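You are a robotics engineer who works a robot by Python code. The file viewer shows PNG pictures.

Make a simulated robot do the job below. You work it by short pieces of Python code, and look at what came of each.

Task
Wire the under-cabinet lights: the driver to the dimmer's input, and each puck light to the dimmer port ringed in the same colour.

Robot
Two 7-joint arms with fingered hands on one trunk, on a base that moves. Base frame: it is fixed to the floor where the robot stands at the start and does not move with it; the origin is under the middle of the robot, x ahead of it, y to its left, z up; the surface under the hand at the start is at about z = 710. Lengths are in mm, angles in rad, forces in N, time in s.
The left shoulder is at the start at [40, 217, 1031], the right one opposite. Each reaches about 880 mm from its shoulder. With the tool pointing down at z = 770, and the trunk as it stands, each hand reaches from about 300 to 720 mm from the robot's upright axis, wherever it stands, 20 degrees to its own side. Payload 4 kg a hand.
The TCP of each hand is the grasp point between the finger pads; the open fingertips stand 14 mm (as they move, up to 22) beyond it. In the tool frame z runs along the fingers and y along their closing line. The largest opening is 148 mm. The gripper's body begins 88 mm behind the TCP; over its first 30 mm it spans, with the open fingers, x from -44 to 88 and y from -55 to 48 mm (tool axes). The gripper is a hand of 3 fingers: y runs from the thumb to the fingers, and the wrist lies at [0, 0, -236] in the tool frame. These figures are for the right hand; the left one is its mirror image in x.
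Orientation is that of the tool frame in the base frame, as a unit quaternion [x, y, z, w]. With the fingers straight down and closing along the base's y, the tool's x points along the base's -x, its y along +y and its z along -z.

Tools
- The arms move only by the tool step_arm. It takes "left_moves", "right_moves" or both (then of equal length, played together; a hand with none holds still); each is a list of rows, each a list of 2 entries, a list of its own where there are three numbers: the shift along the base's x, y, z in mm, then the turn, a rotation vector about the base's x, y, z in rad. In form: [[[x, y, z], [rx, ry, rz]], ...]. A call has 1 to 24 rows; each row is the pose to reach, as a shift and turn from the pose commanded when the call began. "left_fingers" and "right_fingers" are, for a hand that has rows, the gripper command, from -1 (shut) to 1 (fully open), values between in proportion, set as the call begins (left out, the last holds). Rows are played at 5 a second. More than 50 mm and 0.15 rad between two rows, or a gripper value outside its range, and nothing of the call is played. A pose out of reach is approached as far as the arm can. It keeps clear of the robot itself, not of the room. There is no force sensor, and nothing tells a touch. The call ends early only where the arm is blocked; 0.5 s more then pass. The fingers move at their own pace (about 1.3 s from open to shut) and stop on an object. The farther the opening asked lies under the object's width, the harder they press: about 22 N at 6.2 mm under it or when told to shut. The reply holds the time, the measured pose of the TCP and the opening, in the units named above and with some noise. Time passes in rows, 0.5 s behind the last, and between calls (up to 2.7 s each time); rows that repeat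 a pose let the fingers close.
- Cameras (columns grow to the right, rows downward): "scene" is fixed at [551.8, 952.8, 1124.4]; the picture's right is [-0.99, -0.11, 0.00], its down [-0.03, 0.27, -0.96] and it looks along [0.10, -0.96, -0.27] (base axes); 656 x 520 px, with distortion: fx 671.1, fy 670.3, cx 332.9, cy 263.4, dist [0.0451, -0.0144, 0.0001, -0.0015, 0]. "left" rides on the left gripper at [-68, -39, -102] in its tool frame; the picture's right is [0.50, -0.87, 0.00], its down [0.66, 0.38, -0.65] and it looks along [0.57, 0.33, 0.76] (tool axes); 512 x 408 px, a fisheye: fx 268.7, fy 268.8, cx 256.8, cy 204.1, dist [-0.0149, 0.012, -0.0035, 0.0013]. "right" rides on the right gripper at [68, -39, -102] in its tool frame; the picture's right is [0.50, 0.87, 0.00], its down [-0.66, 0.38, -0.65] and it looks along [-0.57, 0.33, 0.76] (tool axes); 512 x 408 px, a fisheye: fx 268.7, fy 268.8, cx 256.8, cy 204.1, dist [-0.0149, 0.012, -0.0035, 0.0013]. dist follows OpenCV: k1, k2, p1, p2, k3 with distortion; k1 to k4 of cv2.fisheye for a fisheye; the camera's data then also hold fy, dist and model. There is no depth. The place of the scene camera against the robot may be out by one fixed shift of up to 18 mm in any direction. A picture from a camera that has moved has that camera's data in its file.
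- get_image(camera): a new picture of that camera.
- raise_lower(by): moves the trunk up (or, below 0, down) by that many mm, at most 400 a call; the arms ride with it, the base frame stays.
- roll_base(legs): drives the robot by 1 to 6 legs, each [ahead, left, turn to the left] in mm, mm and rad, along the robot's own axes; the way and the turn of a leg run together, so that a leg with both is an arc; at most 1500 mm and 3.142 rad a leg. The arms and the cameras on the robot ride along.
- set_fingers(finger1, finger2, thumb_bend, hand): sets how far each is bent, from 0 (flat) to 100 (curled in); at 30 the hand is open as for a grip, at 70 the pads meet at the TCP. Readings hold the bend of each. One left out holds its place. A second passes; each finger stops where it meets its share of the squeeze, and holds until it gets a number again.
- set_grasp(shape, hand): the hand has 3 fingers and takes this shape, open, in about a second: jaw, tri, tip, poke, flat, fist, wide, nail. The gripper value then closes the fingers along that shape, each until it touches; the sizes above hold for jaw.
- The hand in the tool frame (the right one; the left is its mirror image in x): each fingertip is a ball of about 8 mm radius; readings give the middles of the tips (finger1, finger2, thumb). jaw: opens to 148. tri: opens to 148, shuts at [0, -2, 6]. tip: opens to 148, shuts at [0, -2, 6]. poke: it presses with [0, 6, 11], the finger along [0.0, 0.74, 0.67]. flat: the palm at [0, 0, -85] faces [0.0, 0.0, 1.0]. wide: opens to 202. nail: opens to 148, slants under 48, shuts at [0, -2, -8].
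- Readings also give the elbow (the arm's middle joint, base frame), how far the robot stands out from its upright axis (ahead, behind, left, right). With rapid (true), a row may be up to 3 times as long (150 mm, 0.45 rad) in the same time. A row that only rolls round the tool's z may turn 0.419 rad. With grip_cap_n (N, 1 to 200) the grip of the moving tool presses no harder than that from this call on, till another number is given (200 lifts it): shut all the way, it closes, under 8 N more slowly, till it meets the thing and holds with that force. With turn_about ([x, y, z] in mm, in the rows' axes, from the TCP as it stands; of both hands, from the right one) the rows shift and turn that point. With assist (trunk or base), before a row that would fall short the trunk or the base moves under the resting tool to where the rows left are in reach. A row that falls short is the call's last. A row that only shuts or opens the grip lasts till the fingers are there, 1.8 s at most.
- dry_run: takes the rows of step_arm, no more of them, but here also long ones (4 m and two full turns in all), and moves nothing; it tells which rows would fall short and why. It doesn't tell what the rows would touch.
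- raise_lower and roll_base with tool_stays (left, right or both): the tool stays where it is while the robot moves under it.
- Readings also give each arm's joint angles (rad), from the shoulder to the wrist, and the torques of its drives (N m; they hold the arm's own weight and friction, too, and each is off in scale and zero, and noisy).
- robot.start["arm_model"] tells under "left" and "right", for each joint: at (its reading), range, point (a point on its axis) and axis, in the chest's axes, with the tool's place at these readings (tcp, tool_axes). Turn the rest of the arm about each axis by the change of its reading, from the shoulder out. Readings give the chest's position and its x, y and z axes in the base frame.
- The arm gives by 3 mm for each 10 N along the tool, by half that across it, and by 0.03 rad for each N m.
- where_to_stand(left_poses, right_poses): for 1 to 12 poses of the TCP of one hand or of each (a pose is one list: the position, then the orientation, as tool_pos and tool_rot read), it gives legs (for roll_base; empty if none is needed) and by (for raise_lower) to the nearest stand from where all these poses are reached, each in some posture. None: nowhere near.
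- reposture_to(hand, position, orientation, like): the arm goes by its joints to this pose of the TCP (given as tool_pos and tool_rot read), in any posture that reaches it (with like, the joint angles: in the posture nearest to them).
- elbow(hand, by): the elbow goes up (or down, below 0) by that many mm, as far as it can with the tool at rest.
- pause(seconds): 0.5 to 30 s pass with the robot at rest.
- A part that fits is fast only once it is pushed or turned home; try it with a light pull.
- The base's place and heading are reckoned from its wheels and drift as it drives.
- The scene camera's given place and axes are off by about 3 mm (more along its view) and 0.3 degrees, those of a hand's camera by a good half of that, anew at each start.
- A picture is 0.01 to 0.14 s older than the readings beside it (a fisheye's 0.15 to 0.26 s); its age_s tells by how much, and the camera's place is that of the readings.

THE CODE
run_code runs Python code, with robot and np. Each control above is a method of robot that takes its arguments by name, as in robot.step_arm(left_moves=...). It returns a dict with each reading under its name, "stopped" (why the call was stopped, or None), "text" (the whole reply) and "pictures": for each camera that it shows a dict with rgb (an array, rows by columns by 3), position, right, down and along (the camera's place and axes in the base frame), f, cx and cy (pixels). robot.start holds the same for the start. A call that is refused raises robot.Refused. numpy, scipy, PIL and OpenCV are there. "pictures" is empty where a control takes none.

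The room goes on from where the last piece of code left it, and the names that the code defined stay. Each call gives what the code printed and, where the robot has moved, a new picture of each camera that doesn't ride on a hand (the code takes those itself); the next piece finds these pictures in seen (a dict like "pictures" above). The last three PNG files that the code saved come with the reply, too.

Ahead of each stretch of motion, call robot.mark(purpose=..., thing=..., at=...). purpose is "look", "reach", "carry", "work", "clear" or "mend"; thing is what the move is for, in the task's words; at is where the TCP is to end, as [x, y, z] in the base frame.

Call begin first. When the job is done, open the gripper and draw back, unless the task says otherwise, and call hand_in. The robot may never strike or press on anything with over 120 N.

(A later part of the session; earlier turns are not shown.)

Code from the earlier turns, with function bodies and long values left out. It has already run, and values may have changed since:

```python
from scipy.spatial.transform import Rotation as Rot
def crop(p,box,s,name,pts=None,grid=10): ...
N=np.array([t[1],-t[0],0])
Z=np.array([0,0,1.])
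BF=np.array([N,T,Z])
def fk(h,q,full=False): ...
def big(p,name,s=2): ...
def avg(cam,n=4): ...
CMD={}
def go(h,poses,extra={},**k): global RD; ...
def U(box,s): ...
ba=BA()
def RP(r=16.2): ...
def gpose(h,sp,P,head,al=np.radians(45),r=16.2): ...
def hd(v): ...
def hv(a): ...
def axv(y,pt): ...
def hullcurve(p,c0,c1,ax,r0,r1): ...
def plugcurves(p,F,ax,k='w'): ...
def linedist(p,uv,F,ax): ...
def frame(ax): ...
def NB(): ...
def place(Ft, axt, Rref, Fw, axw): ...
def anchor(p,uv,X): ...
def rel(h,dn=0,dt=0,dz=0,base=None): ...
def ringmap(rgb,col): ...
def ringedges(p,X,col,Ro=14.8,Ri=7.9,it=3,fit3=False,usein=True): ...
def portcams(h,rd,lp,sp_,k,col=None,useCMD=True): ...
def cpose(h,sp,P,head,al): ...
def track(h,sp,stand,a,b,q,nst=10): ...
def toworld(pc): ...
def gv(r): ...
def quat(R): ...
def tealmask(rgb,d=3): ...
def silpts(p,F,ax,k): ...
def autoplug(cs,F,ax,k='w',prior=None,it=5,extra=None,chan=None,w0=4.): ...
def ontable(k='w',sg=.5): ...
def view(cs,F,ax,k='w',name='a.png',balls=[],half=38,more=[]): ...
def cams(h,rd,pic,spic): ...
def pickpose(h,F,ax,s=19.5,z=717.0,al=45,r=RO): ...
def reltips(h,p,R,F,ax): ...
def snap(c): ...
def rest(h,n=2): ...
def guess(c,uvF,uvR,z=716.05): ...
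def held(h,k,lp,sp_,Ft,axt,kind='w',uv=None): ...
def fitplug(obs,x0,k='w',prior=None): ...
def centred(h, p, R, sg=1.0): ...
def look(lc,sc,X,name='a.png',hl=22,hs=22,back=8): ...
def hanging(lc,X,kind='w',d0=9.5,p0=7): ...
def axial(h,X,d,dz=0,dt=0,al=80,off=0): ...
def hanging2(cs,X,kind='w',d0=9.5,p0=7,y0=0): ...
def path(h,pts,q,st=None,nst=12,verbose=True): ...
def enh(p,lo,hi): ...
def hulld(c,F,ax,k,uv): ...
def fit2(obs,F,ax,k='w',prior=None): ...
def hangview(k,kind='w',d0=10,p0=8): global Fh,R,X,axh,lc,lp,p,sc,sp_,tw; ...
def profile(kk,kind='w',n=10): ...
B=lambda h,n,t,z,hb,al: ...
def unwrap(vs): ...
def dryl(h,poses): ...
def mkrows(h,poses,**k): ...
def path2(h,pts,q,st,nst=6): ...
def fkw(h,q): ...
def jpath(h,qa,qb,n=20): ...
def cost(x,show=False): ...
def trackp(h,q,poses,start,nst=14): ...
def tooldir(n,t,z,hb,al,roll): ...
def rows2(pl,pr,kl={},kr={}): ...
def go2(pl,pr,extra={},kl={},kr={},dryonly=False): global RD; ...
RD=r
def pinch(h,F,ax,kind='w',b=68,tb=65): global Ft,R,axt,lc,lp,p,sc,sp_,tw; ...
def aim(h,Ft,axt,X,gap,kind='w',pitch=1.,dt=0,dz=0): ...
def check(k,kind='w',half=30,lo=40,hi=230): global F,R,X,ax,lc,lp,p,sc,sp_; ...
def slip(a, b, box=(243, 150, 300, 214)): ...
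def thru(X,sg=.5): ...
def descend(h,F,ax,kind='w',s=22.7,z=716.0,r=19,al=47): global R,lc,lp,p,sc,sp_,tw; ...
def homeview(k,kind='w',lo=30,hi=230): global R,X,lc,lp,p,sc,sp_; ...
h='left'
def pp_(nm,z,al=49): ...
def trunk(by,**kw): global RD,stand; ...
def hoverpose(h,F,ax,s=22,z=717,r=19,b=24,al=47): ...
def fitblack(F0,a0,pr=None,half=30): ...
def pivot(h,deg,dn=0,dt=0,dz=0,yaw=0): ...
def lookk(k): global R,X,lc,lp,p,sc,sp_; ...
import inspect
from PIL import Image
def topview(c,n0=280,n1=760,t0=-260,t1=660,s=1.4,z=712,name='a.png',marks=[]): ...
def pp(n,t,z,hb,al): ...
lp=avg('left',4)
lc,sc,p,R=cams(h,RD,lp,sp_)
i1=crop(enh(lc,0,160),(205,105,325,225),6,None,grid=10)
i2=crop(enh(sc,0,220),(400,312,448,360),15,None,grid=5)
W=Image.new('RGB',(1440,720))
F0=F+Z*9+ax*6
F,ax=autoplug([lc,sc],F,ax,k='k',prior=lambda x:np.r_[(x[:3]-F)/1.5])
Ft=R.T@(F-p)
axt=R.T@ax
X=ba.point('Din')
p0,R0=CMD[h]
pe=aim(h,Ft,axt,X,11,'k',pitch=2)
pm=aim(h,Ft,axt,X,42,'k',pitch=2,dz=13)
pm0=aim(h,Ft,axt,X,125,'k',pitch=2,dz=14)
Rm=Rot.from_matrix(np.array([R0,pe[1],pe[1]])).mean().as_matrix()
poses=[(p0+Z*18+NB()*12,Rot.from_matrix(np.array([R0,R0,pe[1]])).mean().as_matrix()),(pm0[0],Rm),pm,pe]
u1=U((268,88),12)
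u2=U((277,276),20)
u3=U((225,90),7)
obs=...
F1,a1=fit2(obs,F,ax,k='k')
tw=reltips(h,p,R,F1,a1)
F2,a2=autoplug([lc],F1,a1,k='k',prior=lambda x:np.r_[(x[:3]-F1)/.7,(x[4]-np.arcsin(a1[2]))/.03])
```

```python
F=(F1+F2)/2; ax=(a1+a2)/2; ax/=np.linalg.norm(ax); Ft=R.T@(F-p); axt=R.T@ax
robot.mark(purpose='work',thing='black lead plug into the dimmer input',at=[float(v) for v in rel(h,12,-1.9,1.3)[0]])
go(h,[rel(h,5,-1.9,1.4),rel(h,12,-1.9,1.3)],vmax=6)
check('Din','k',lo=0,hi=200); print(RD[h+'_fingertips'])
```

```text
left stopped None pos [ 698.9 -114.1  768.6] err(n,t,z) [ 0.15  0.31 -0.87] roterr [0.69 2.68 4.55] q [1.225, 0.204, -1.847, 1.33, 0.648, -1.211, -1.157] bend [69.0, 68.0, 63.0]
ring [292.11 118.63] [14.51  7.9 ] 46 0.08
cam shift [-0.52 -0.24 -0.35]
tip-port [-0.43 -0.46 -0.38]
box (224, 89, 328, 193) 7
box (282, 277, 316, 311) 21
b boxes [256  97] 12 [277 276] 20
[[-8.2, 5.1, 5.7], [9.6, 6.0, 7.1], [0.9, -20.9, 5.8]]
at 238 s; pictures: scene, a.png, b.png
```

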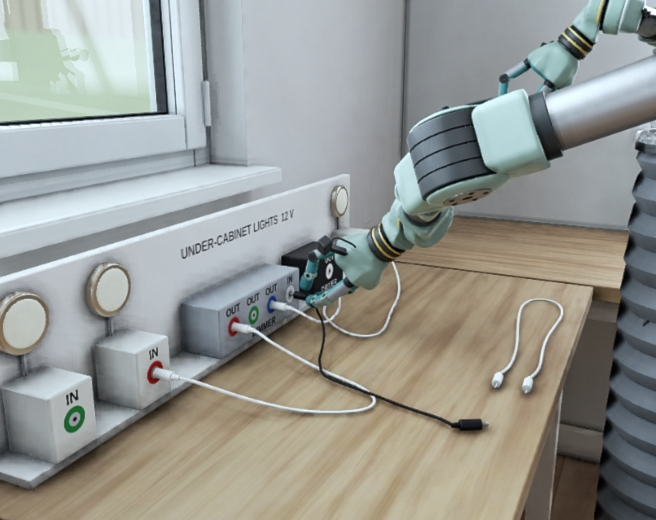

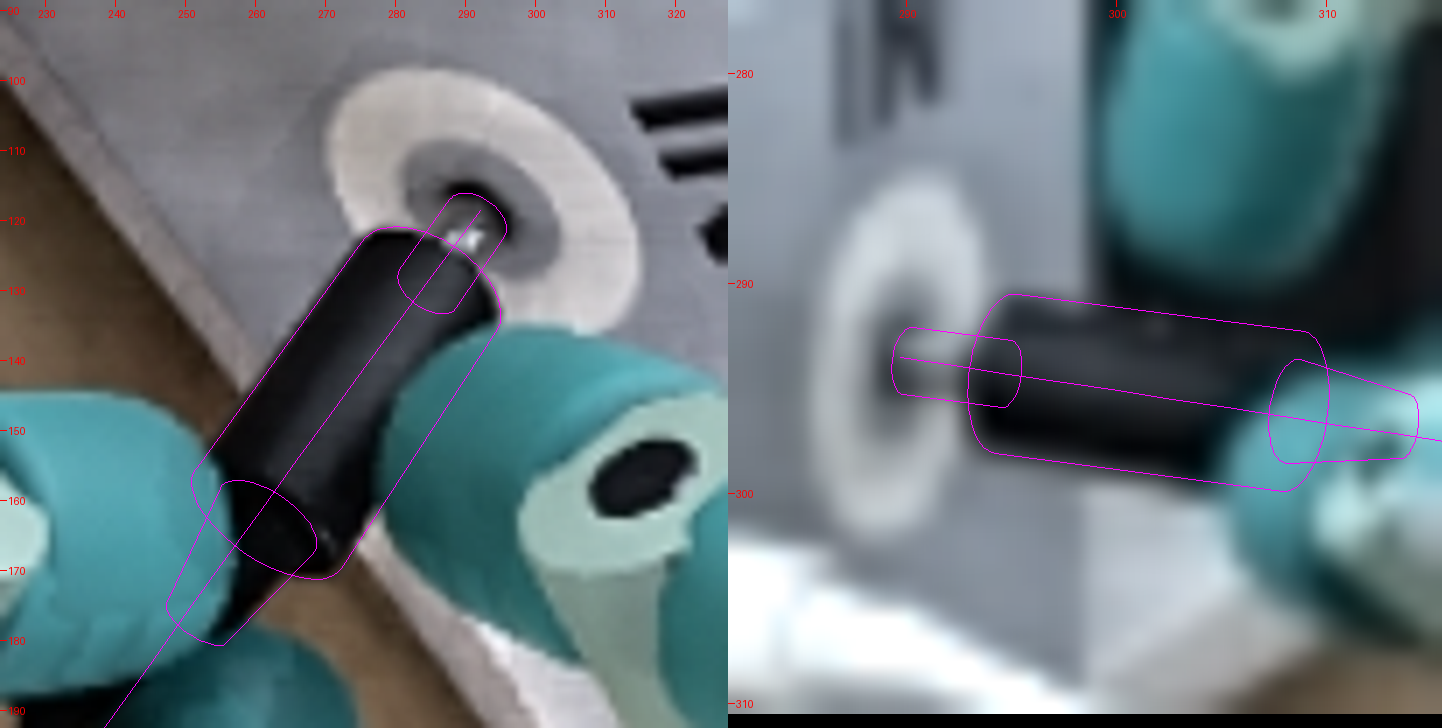

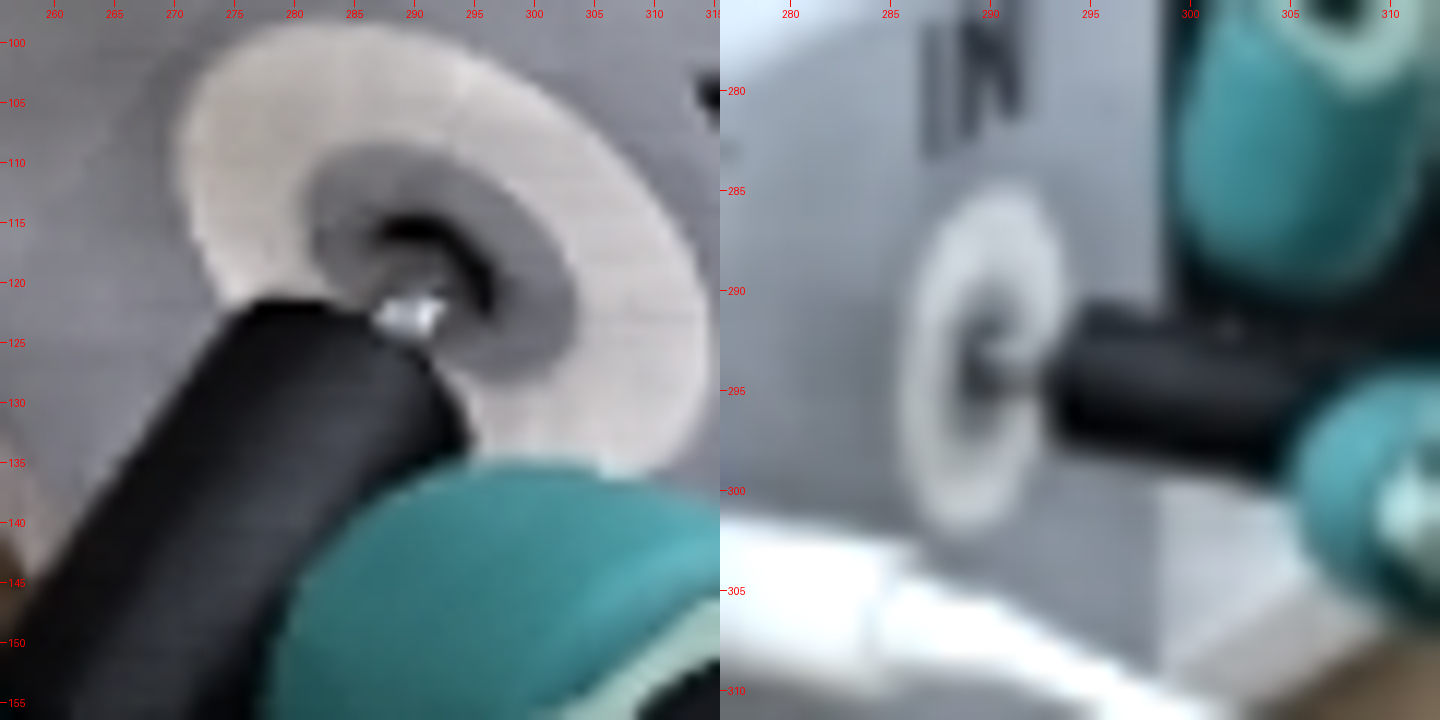

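```python
go(h,[rel(h,2.5,.3,.5),rel(h,7,.3,.9)],vmax=3.5)
check('Din','k',lo=0,hi=200); print(RD[h+'_fingertips'],RD[h+'_joint torques']); print([(BF@(p+R@np.array(t_)-X)).round(1).tolist() for t_ in RD[h+'_fingertips']])
```

```text
left stopped None pos [ 702.8 -116.5  767.8] err(n,t,z) [-2.37 -0.99 -2.57] roterr [-1.69  5.56  2.16] q [1.229, 0.199, -1.847, 1.306, 0.653, -1.189, -1.176] bend [71.0, 69.0, 63.0]
ring [288.51 123.32] [14.39  7.9 ] 37 0.09
cam shift [-0.99 -0.19 -0.79]
tip-port [ 4.15 -0.6  -0.52]
box (224, 89, 328, 193) 7
box (280, 277, 314, 311) 21
b boxes [252 102] 12 [277 276] 20
[[-7.9, 0.5, 5.1], [10.0, 2.9, 5.9], [0.9, -20.9, 5.8]] [15.81, 0.68, 9.87, -0.98, -2.2, -0.87, 0.06]
[[-40.0, 6.9, 3.1], [-41.8, -10.9, 0.5], [-26.2, -2.9, 18.9]]
at 240 s; pictures: scene, a.png, b.png
```

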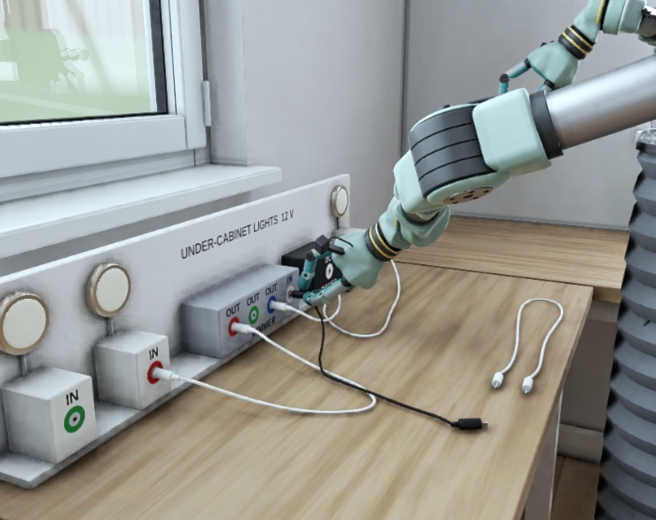

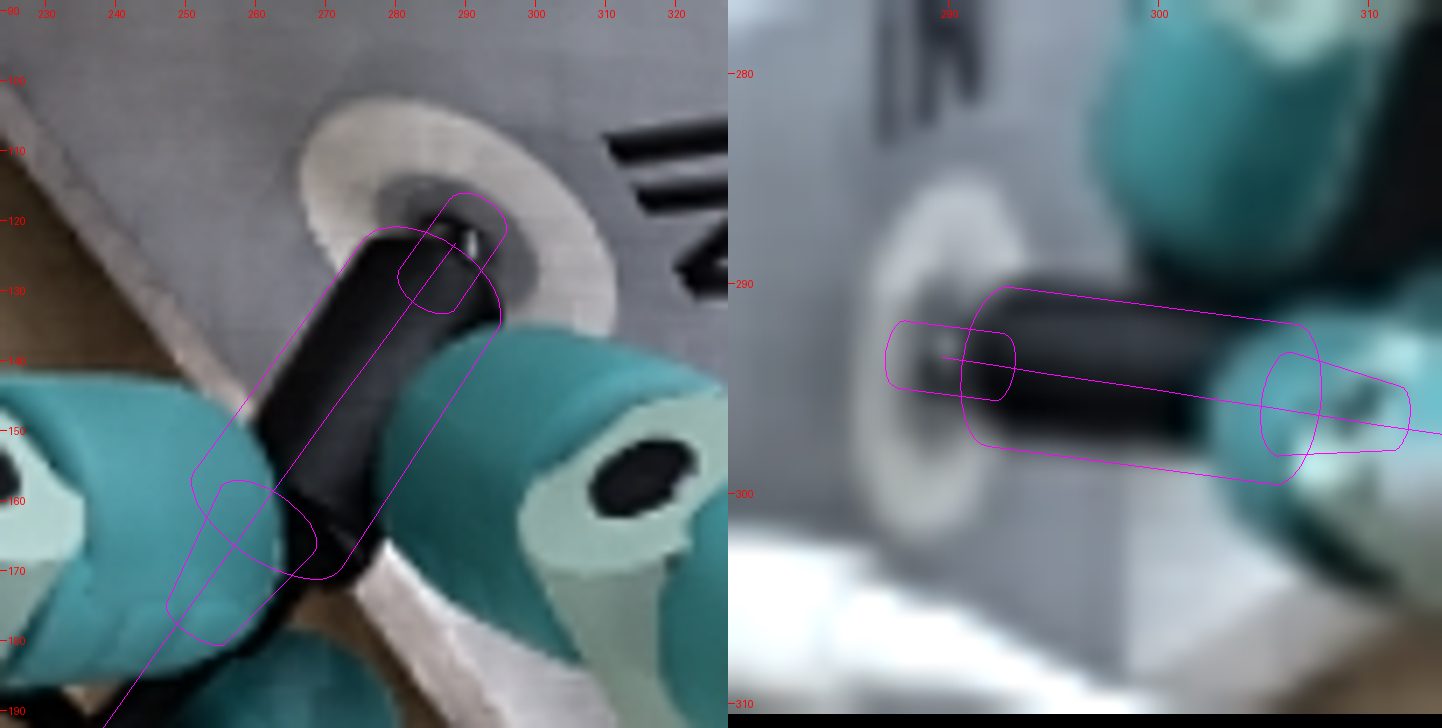

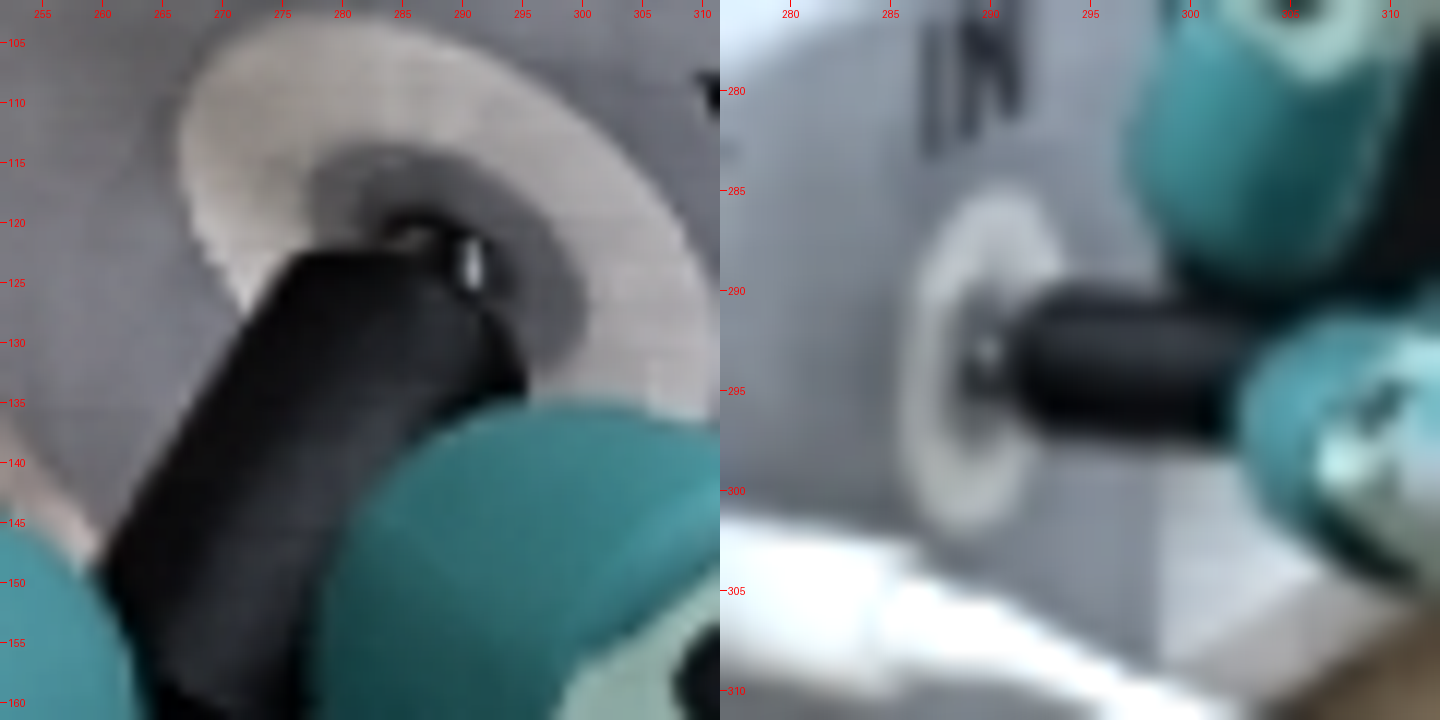

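```python
u1=U((252,102),12); u2=U((277,276),20); u3=U((224,89),7)
obs=[(lc,'sil',np.array(u1(*q)),.4) for q in [(105,565),(190,420),(280,272),(310,252),(528,380)]]+[(lc,'sil',np.array(u3(*q)),.5) for q in [(380,545),(335,590)]]
obs+=[(sc,'sil',np.array(u2(q[0]-720,q[1])),.4) for q in [(1070,438),(1150,445),(1220,453),(1090,280),(1140,286)]]
F1,a1=fit2(obs,X-NB()*5,NB(),k='k',prior=thru(X,.5))
print('F-port',BF@(F1-X)); tw=reltips(h,p,R,F1,a1)
view([enh(lc,0,200),enh(sc,0,200)],F1,a1,k='k',half=26,more=[[X-NB()*s_ for s_ in range(0,70,5)]])
print(BF@(p-CMD[h][0]), 'rear pt off axis',BF@(F1-a1*36-X))
```

```text
F [738.91 123.46 762.5 ] yawB 2.6 pitch -4.3 sd [0.37 0.31 0.31] [1.35 1.78] res [-1.1 -0.1  0.4 -0.5 -0.3 -0.9 -0.6 -0.2  0.1  0.5  1.   0.6 -0.1 -0.4
  0.3]
F-port [-5.78 -0.47  0.57]
tips rel [[-33.9, 8.9, -0.0], [-36.4, -8.8, -2.8], [-21.8, -1.5, 16.8]]
box (232, 97, 322, 187) 8
box (283, 278, 313, 308) 23
[-3.41 -0.6  -1.82] rear pt off axis [-41.64  -2.12   3.25]
at 240 s; pictures: a.png
```

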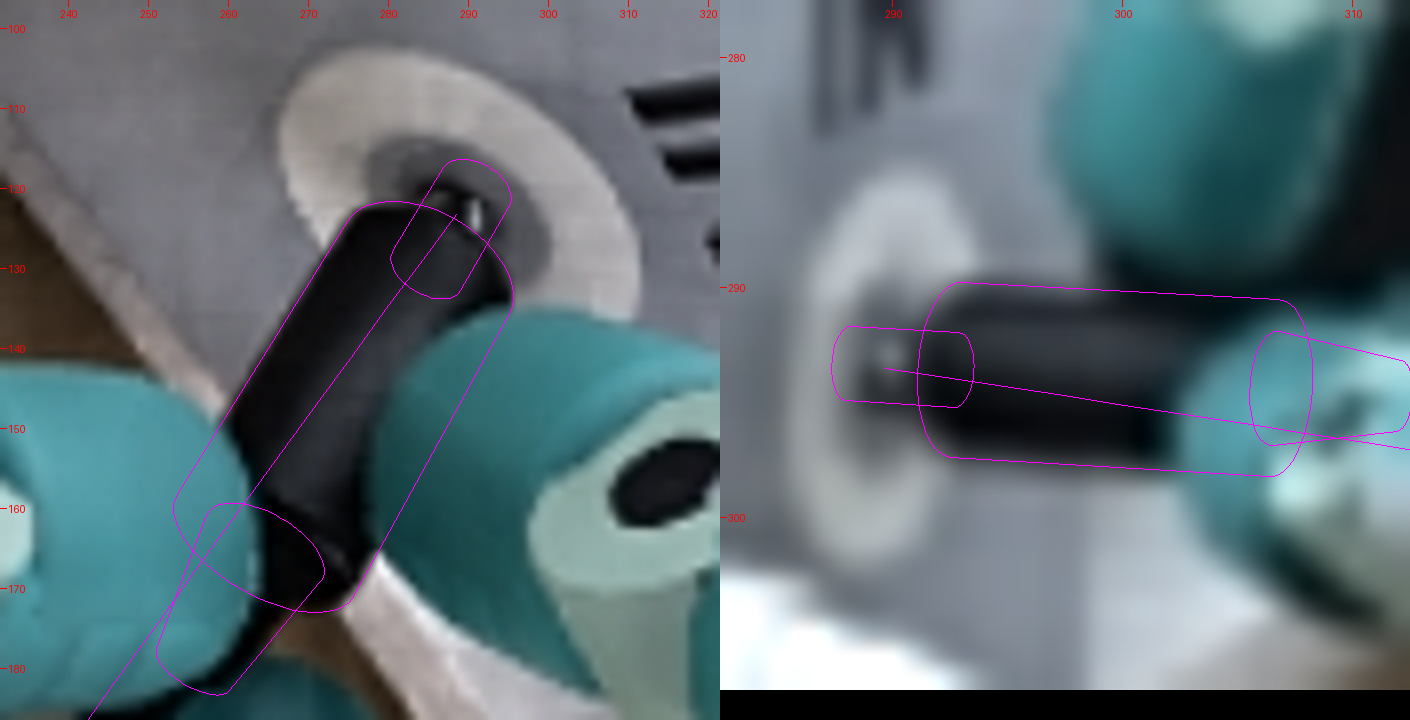

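```python
go(h,[rel(h,1,1.9,-2.6),rel(h,5.5,2.1,-3.0)],vmax=3)
check('Din','k',lo=0,hi=200); print(RD[h+'_fingertips'],RD[h+'_joint torques']); print([(BF@(p+R@np.array(t_)-X)).round(1).tolist() for t_ in RD[h+'_fingertips']]); print(BF@(p-CMD[h][0]))
```

```text
left stopped None pos [ 706.9 -115.8  765.1] err(n,t,z) [-4.23 -1.09 -2.27] roterr [0.09 6.5  1.13] q [1.225, 0.195, -1.85, 1.279, 0.648, -1.159, -1.19] bend [71.0, 69.0, 63.0]
ring [291.51 130.62] [14.27  7.9 ] 31 0.1
cam shift [-1.32  0.06 -1.24]
tip-port [ 8.48  1.59 -4.07]
box (224, 89, 328, 193) 7
box (277, 279, 311, 313) 21
b boxes [255 110] 12 [277 276] 20
[[-5.7, 0.8, 3.9], [11.6, 4.6, 6.2], [0.9, -20.9, 5.8]] [16.76, 0.08, 10.05, -2.11, -2.57, -0.85, -0.1]
[[-36.8, 6.9, 0.1], [-38.5, -10.2, -4.6], [-21.9, -0.7, 15.4]]
[-4.57 -0.5  -2.34]
at 241 s; pictures: scene, a.png, b.png
```

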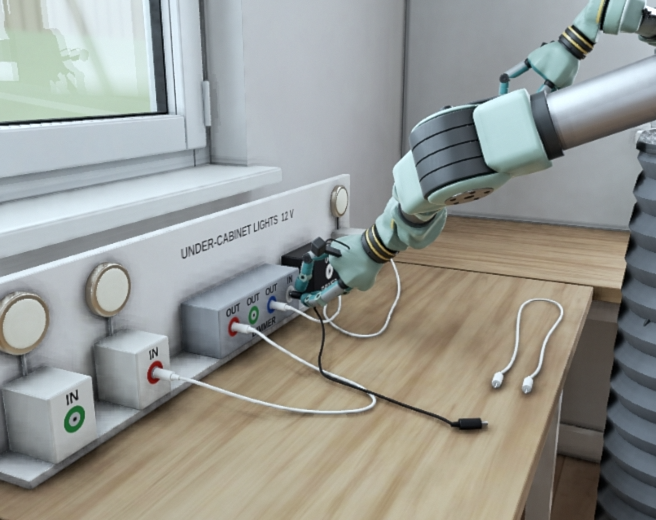

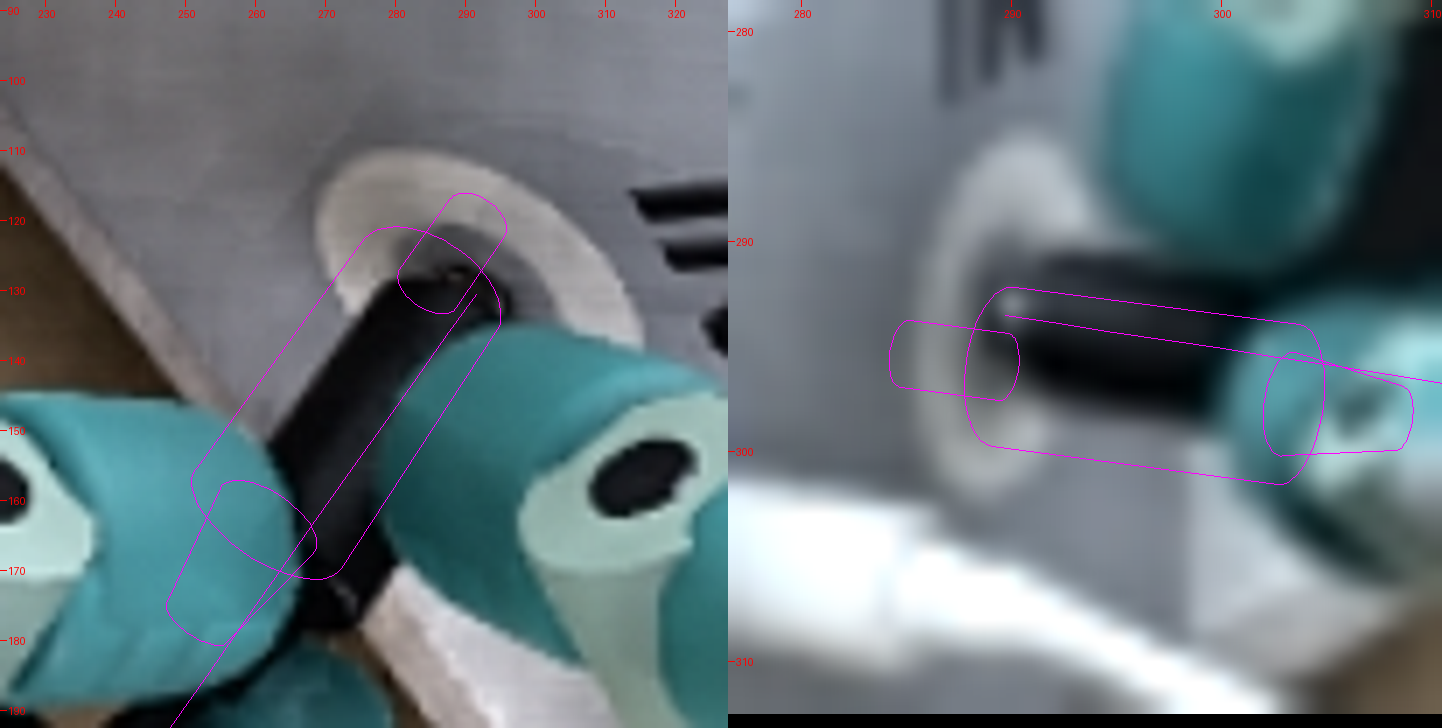

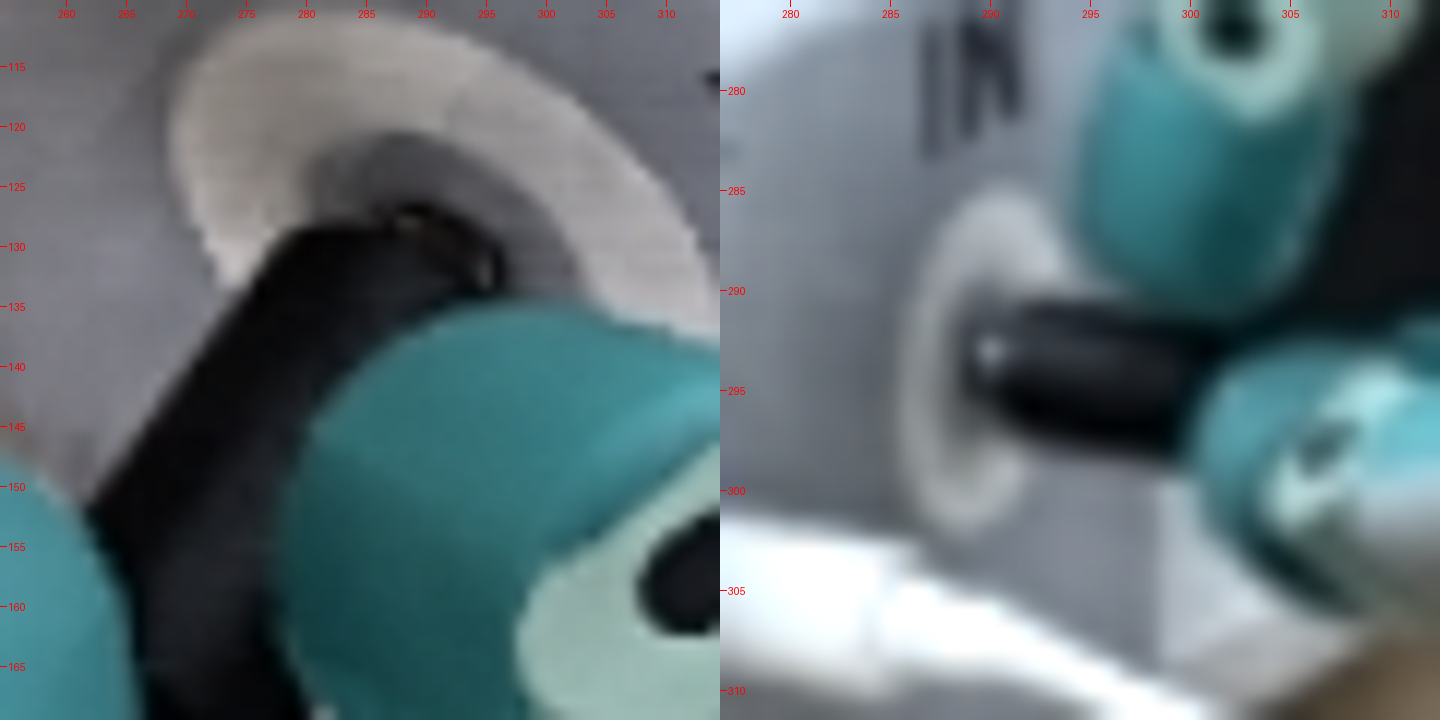

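```python
u1=U((255,110),12); u2=U((277,276),20); u3=U((224,89),7)
obs=[(lc,'sil',np.array(u1(*q)),.4) for q in [(92,508),(185,372),(275,245),(305,229)]]+[(lc,'sil',np.array(u3(*q)),.5) for q in [(395,572),(365,618),(335,632)]]
obs+=[(sc,'sil',np.array(u2(q[0]-720,q[1])),.4) for q in [(1040,442),(1110,453),(1170,462),(1060,297),(1110,302)]]
F1,a1=fit2(obs,X-NB()*5,NB(),k='k',prior=thru(X,.4))
print('F-port',BF@(F1-X)); tw=reltips(h,p,R,F1,a1)
view([enh(lc,0,200),enh(sc,0,200)],F1,a1,k='k',half=26,more=[[X-NB()*s_ for s_ in range(0,70,5)]])
print(BF@(p-CMD[h][0]), 'rear pt off axis',BF@(F1-a1*34-X))
```

```text
F [740.03 123.75 761.97] yawB -0.4 pitch -1.9 sd [0.49 0.33 0.27] [1.55 2.14] res [-0.7  0.4  0.8 -1.4 -0.1 -0.1 -0.6 -0.3 -0.   0.2 -0.5 -0.4 -0.2 -0.5
 -0.3]
F-port [-4.66 -0.18  0.05]
tips rel [[-32.2, 6.9, -1.1], [-33.6, -10.3, -5.7], [-17.7, -0.7, 14.8]]
box (233, 102, 325, 194) 8
box (282, 279, 312, 309) 23
[-4.57 -0.5  -2.34] rear pt off axis [-38.64   0.08   1.19]
at 241 s; pictures: a.png
```

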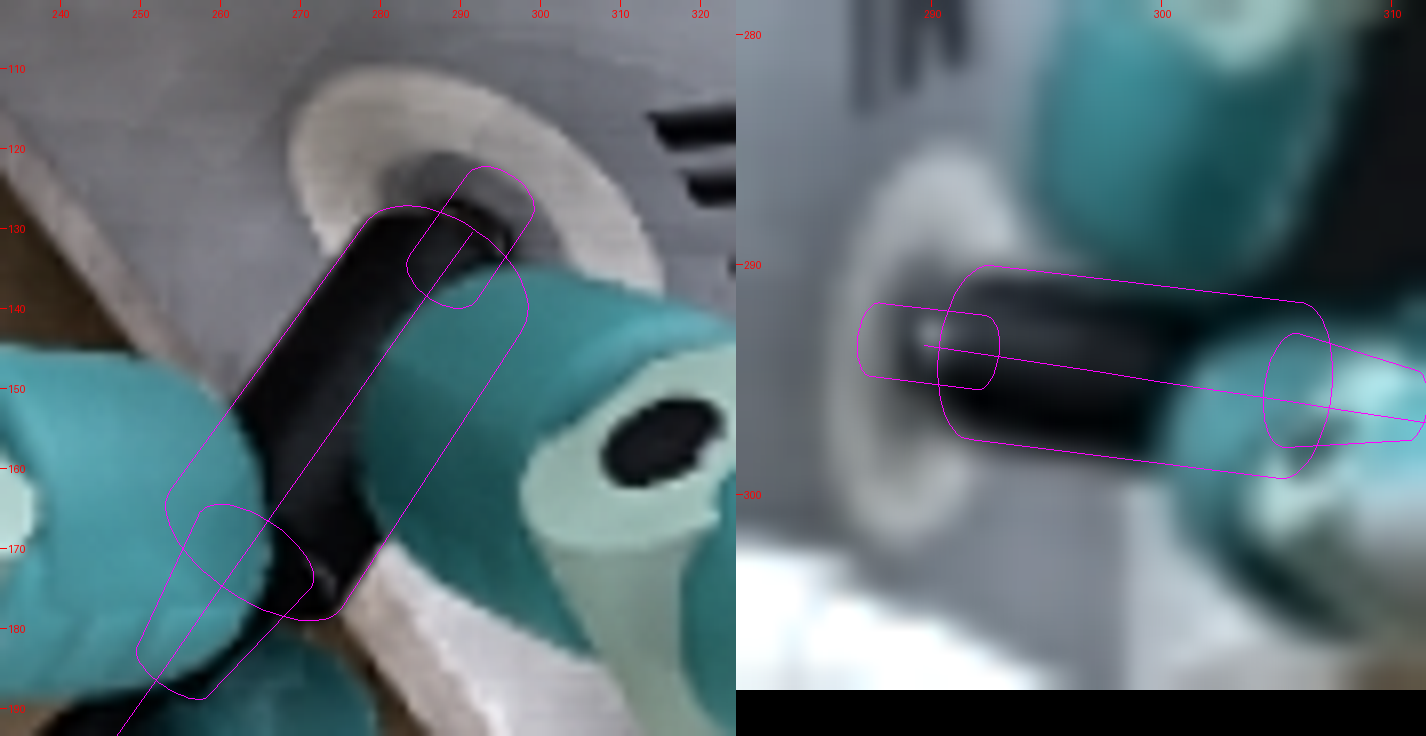

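```python
go(h,[rel(h,7.5,0,0.2)],vmax=3)
check('Din','k',lo=0,hi=200); print(RD[h+'_fingertips'],RD[h+'_joint torques']); print([(BF@(p+R@np.array(t_)-X)).round(1).tolist() for t_ in RD[h+'_fingertips']]); print(BF@(p-CMD[h][0]))
view([enh(lc,0,160),enh(sc,0,200)],X,NB(),k='k',half=26)
```

```text
left stopped None pos [ 711.4 -119.   765.5] err(n,t,z) [-6.42 -2.64 -2.07] roterr [-0.6   7.    2.64] q [1.229, 0.183, -1.852, 1.244, 0.654, -1.131, -1.213] bend [71.0, 68.0, 63.0]
ring [286.99 136.71] [14.27  7.9 ] 26 0.18
cam shift [-1.85  0.1  -1.65]
tip-port [14.23  1.15 -4.63]
box (224, 89, 328, 193) 7
box (274, 279, 308, 313) 21
b boxes [250 117] 12 [277 276] 20
[[-4.6, 3.9, 3.1], [11.1, 4.5, 6.1], [0.9, -20.9, 5.8]] [17.99, 0.4, 11.03, -3.0, -3.49, -0.8, 0.02]
[[-33.8, 5.5, -2.3], [-32.7, -10.2, -5.0], [-16.1, -1.2, 14.9]]
[-6.31 -1.02 -3.06]
box (231, 102, 325, 196) 7
box (279, 279, 309, 309) 23
at 243 s; pictures: scene, b.png, a.png
```

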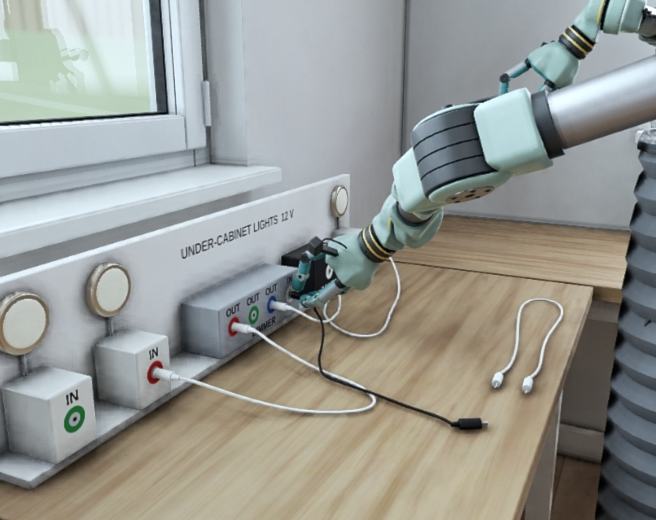

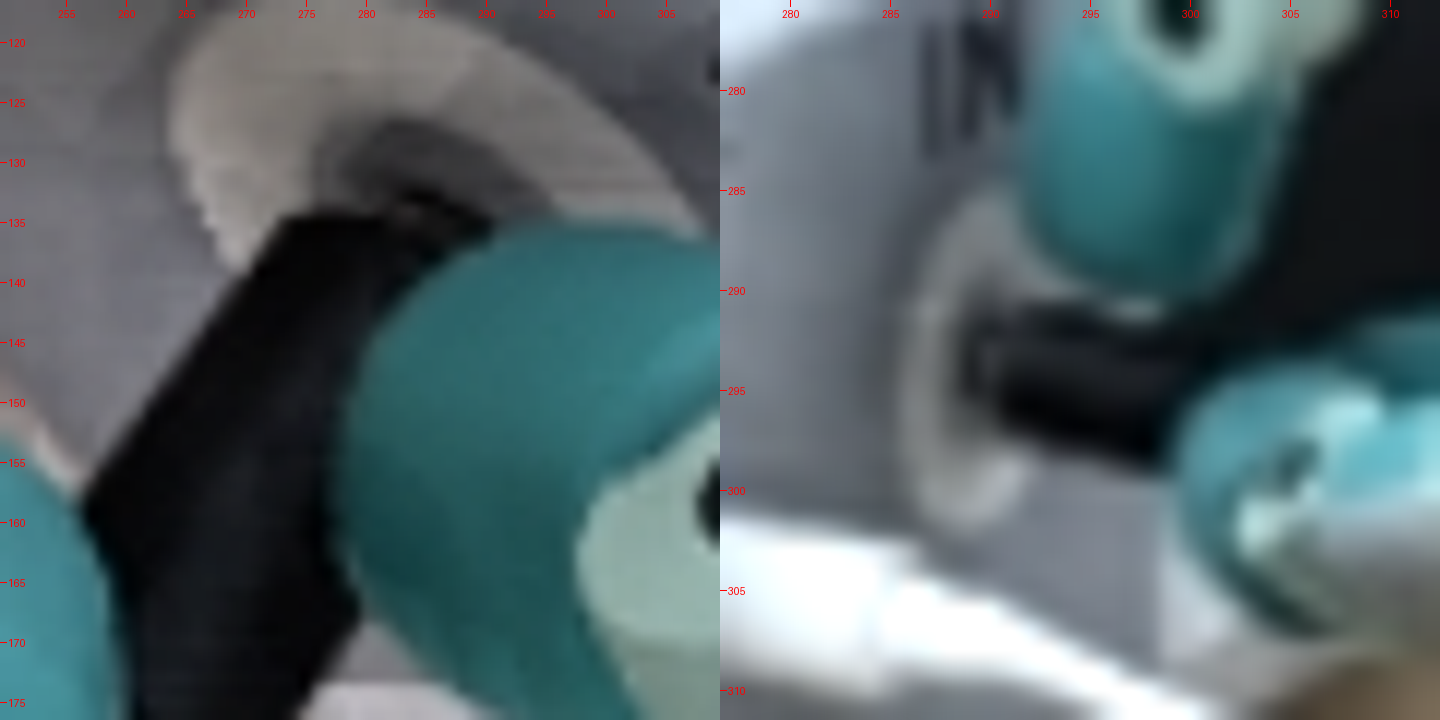

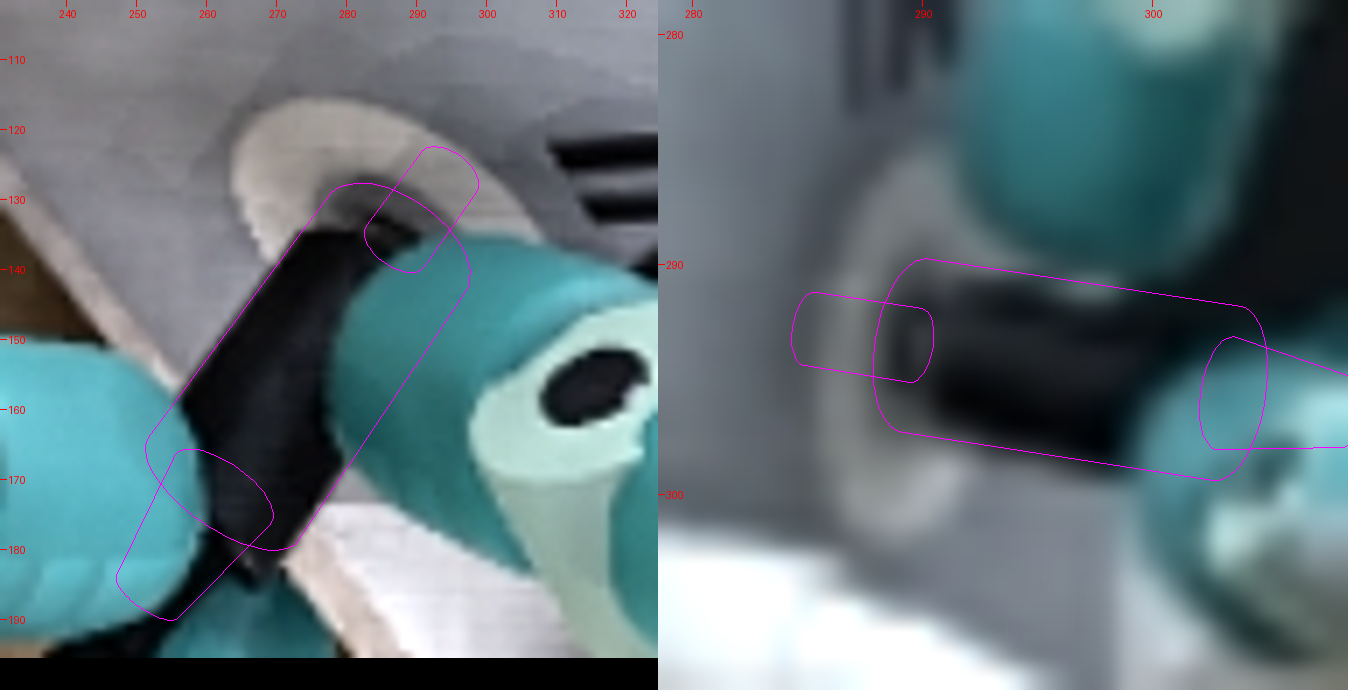

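```python
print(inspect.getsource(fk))
def jac(h,rd):
    q=np.array(rd[h+'_joint angles']); A=np.array(rd['chest axes']).T
    p0,R0=fk(h,q)[:2]; J=np.zeros((6,7))
    for i in range(7):
        d=np.zeros(7); d[i]=1e-4; p1,R1=fk(h,q+d)[:2]
        J[:3,i]=BF@A@(p1-p0)/1e-4/1000; J[3:,i]=BF@A@Rot.from_matrix(R1@R0.T).as_rotvec()/1e-4
    return J
J=jac(h,RD); print(J.round(3))
T={'211':[12.35,-0.59,7.91,0.75,-0.98,-0.72,-0.01],'240':[15.81,0.68,9.87,-0.98,-2.2,-0.87,0.06],'241':[16.76,0.08,10.05,-2.11,-2.57,-0.85,-0.1],'243':RD[h+'_joint torques']}
for a_,b_ in [('240','241'),('241','243'),('240','243'),('211','243')]:
    d=np.array(T[b_])-np.array(T[a_]); f_=np.linalg.lstsq(J[:3].T,d,rcond=None)[0]; print(a_,b_,f_.round(1),(d-J[:3].T@f_).round(2))
lp=avg('left',6); sp_=avg('scene',10); lc,sc,p,R,X=portcams(h,RD,lp,sp_,'Din')
i1=crop(enh(lc,0,90),(245,115,305,195),9,None,grid=5); i2=crop(enh(sc,0,140),(282,282,310,306),30,None,grid=5)
W=Image.new('RGB',(1380,720)); W.paste(i1,(0,0)); W.paste(i2,(540,0)); W.save('b.png')
```

```text
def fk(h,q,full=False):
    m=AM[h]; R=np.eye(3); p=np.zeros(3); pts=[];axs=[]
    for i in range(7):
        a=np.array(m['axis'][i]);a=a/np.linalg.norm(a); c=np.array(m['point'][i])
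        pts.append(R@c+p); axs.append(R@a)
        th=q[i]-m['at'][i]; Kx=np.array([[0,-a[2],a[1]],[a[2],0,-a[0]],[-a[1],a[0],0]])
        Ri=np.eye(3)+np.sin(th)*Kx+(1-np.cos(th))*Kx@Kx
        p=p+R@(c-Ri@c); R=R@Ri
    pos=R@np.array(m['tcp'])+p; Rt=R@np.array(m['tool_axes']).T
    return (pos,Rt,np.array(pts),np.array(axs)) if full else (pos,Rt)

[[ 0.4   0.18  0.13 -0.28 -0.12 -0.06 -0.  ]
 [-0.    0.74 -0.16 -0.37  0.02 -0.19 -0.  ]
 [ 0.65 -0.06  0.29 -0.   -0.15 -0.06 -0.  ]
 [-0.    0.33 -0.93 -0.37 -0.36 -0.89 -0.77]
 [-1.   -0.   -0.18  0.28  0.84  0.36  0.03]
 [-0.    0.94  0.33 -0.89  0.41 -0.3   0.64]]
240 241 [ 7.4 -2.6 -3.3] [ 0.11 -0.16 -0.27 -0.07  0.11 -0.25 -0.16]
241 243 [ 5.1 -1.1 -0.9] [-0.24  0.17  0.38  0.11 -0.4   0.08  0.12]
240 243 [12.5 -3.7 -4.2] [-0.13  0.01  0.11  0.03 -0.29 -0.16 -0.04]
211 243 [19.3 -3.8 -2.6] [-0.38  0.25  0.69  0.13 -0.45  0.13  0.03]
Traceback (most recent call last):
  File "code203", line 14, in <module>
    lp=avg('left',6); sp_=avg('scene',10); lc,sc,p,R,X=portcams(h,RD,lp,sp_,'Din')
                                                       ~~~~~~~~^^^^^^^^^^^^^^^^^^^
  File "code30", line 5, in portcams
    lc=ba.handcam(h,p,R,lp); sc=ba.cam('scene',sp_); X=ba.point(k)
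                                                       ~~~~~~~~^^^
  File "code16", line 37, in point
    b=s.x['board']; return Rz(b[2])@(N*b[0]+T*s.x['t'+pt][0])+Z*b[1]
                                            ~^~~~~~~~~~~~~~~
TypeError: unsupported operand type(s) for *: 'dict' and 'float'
at 243 s; pictures: none, as the robot has not moved
```

```python
TQ=T; T=BF[1].copy(); print(N,T,BF, BF@ba.point('Din'))
lp=avg('left',6); sp_=avg('scene',10); lc,sc,p,R,X=portcams(h,RD,lp,sp_,'Din')
i1=crop(enh(lc,0,90),(245,115,305,195),9,None,grid=5); i2=crop(enh(sc,0,140),(282,282,310,306),30,None,grid=5)
W=Image.new('RGB',(1380,720)); W.paste(i1,(0,0)); W.paste(i2,(540,0)); W.save('b.png')
big(lp,'a.png')
```

```text
[ 0.94 -0.33  0.  ] [0.33 0.94 0.  ] [[ 0.94 -0.33  0.  ]
 [ 0.33  0.94  0.  ]
 [ 0.    0.    1.  ]] [744.69 123.93 761.93]
ring [286.99 136.71] [14.27  7.9 ] 26 0.18
cam shift [-1.85  0.1  -1.66]
at 243 s; pictures: b.png, a.png
```

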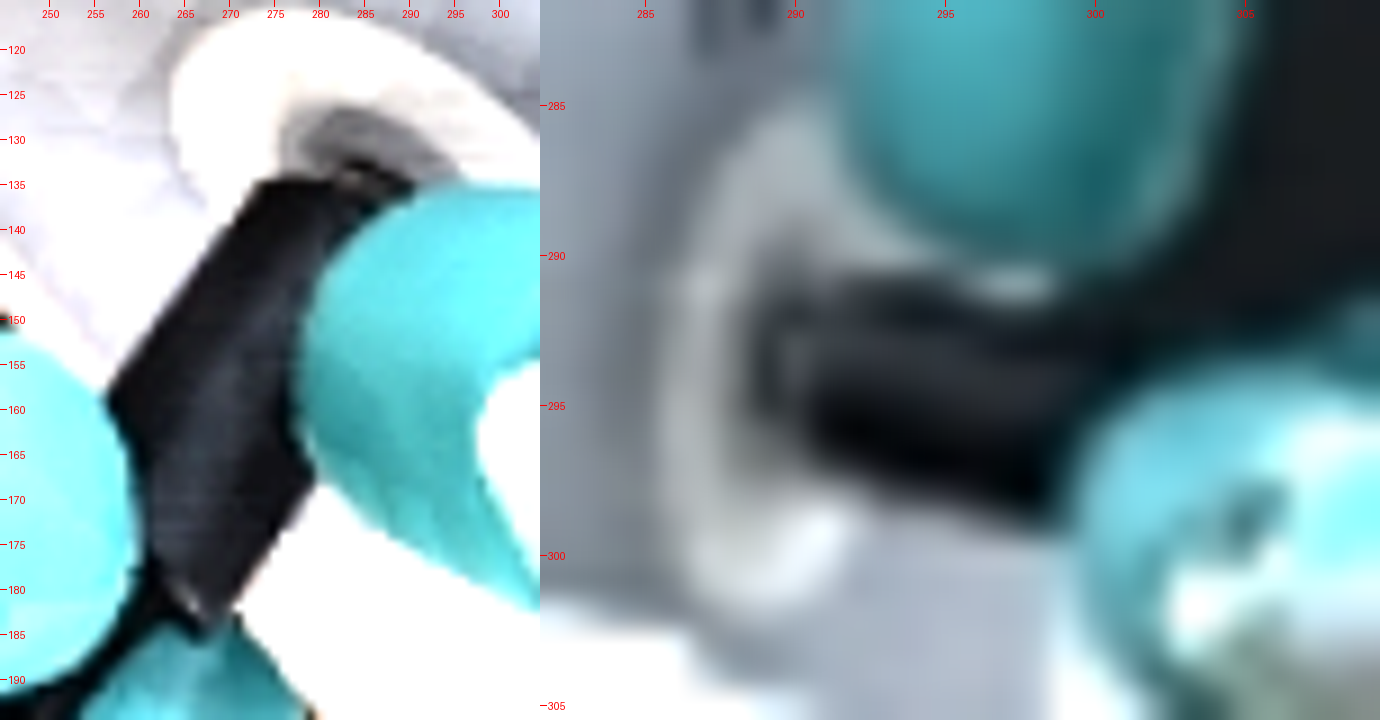

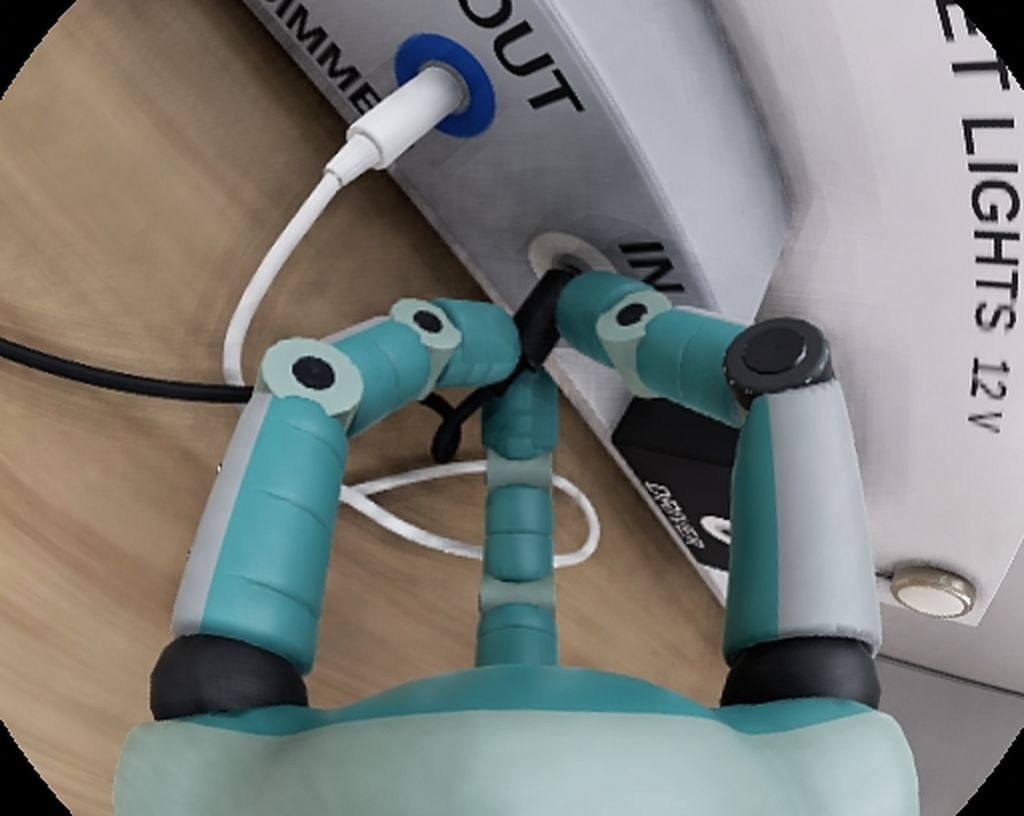

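```python
u1=U((245,115),9); u2=U((282,282),30)
obs=[(lc,'sil',np.array(u1(*q)),.4) for q in [(108,392),(180,292),(250,190),(275,176),(316,485),(275,545),(236,604),(205,628)]]
obs+=[(sc,'sil',np.array(u2(q[0]-540,q[1])),.3) for q in [(860,487),(930,505),(1000,528),(1050,540),(860,262),(920,272)]]
F1,a1=fit2(obs,X-NB()*5,NB(),k='k',prior=thru(X,.4))
print('F-port',BF@(F1-X)); tw=reltips(h,p,R,F1,a1)
view([enh(lc,0,160),enh(sc,0,160)],F1,a1,k='k',half=26,more=[[X-NB()*s_ for s_ in range(0,70,5)]])
print('rear pt off axis',BF@(F1-a1*30-X))
```

```text
F [740.42 123.71 761.69] yawB 3.4 pitch 5.9 sd [0.39 0.29 0.23] [1.52 2.01] res [-1.  -0.3  1.3 -0.3  0.2  0.4  1.  -2.2 -0.7 -0.5  0.1  0.1  0.6 -0.
 -0.   0.1  0.5]
F-port [-4.27 -0.21 -0.24]
tips rel [[-29.2, 7.5, 0.9], [-29.3, -8.3, -1.7], [-10.3, -0.3, 16.2]]
box (225, 107, 321, 203) 7
box (282, 280, 312, 310) 23
rear pt off axis [-34.06  -1.97  -3.31]
at 243 s; pictures: a.png
```

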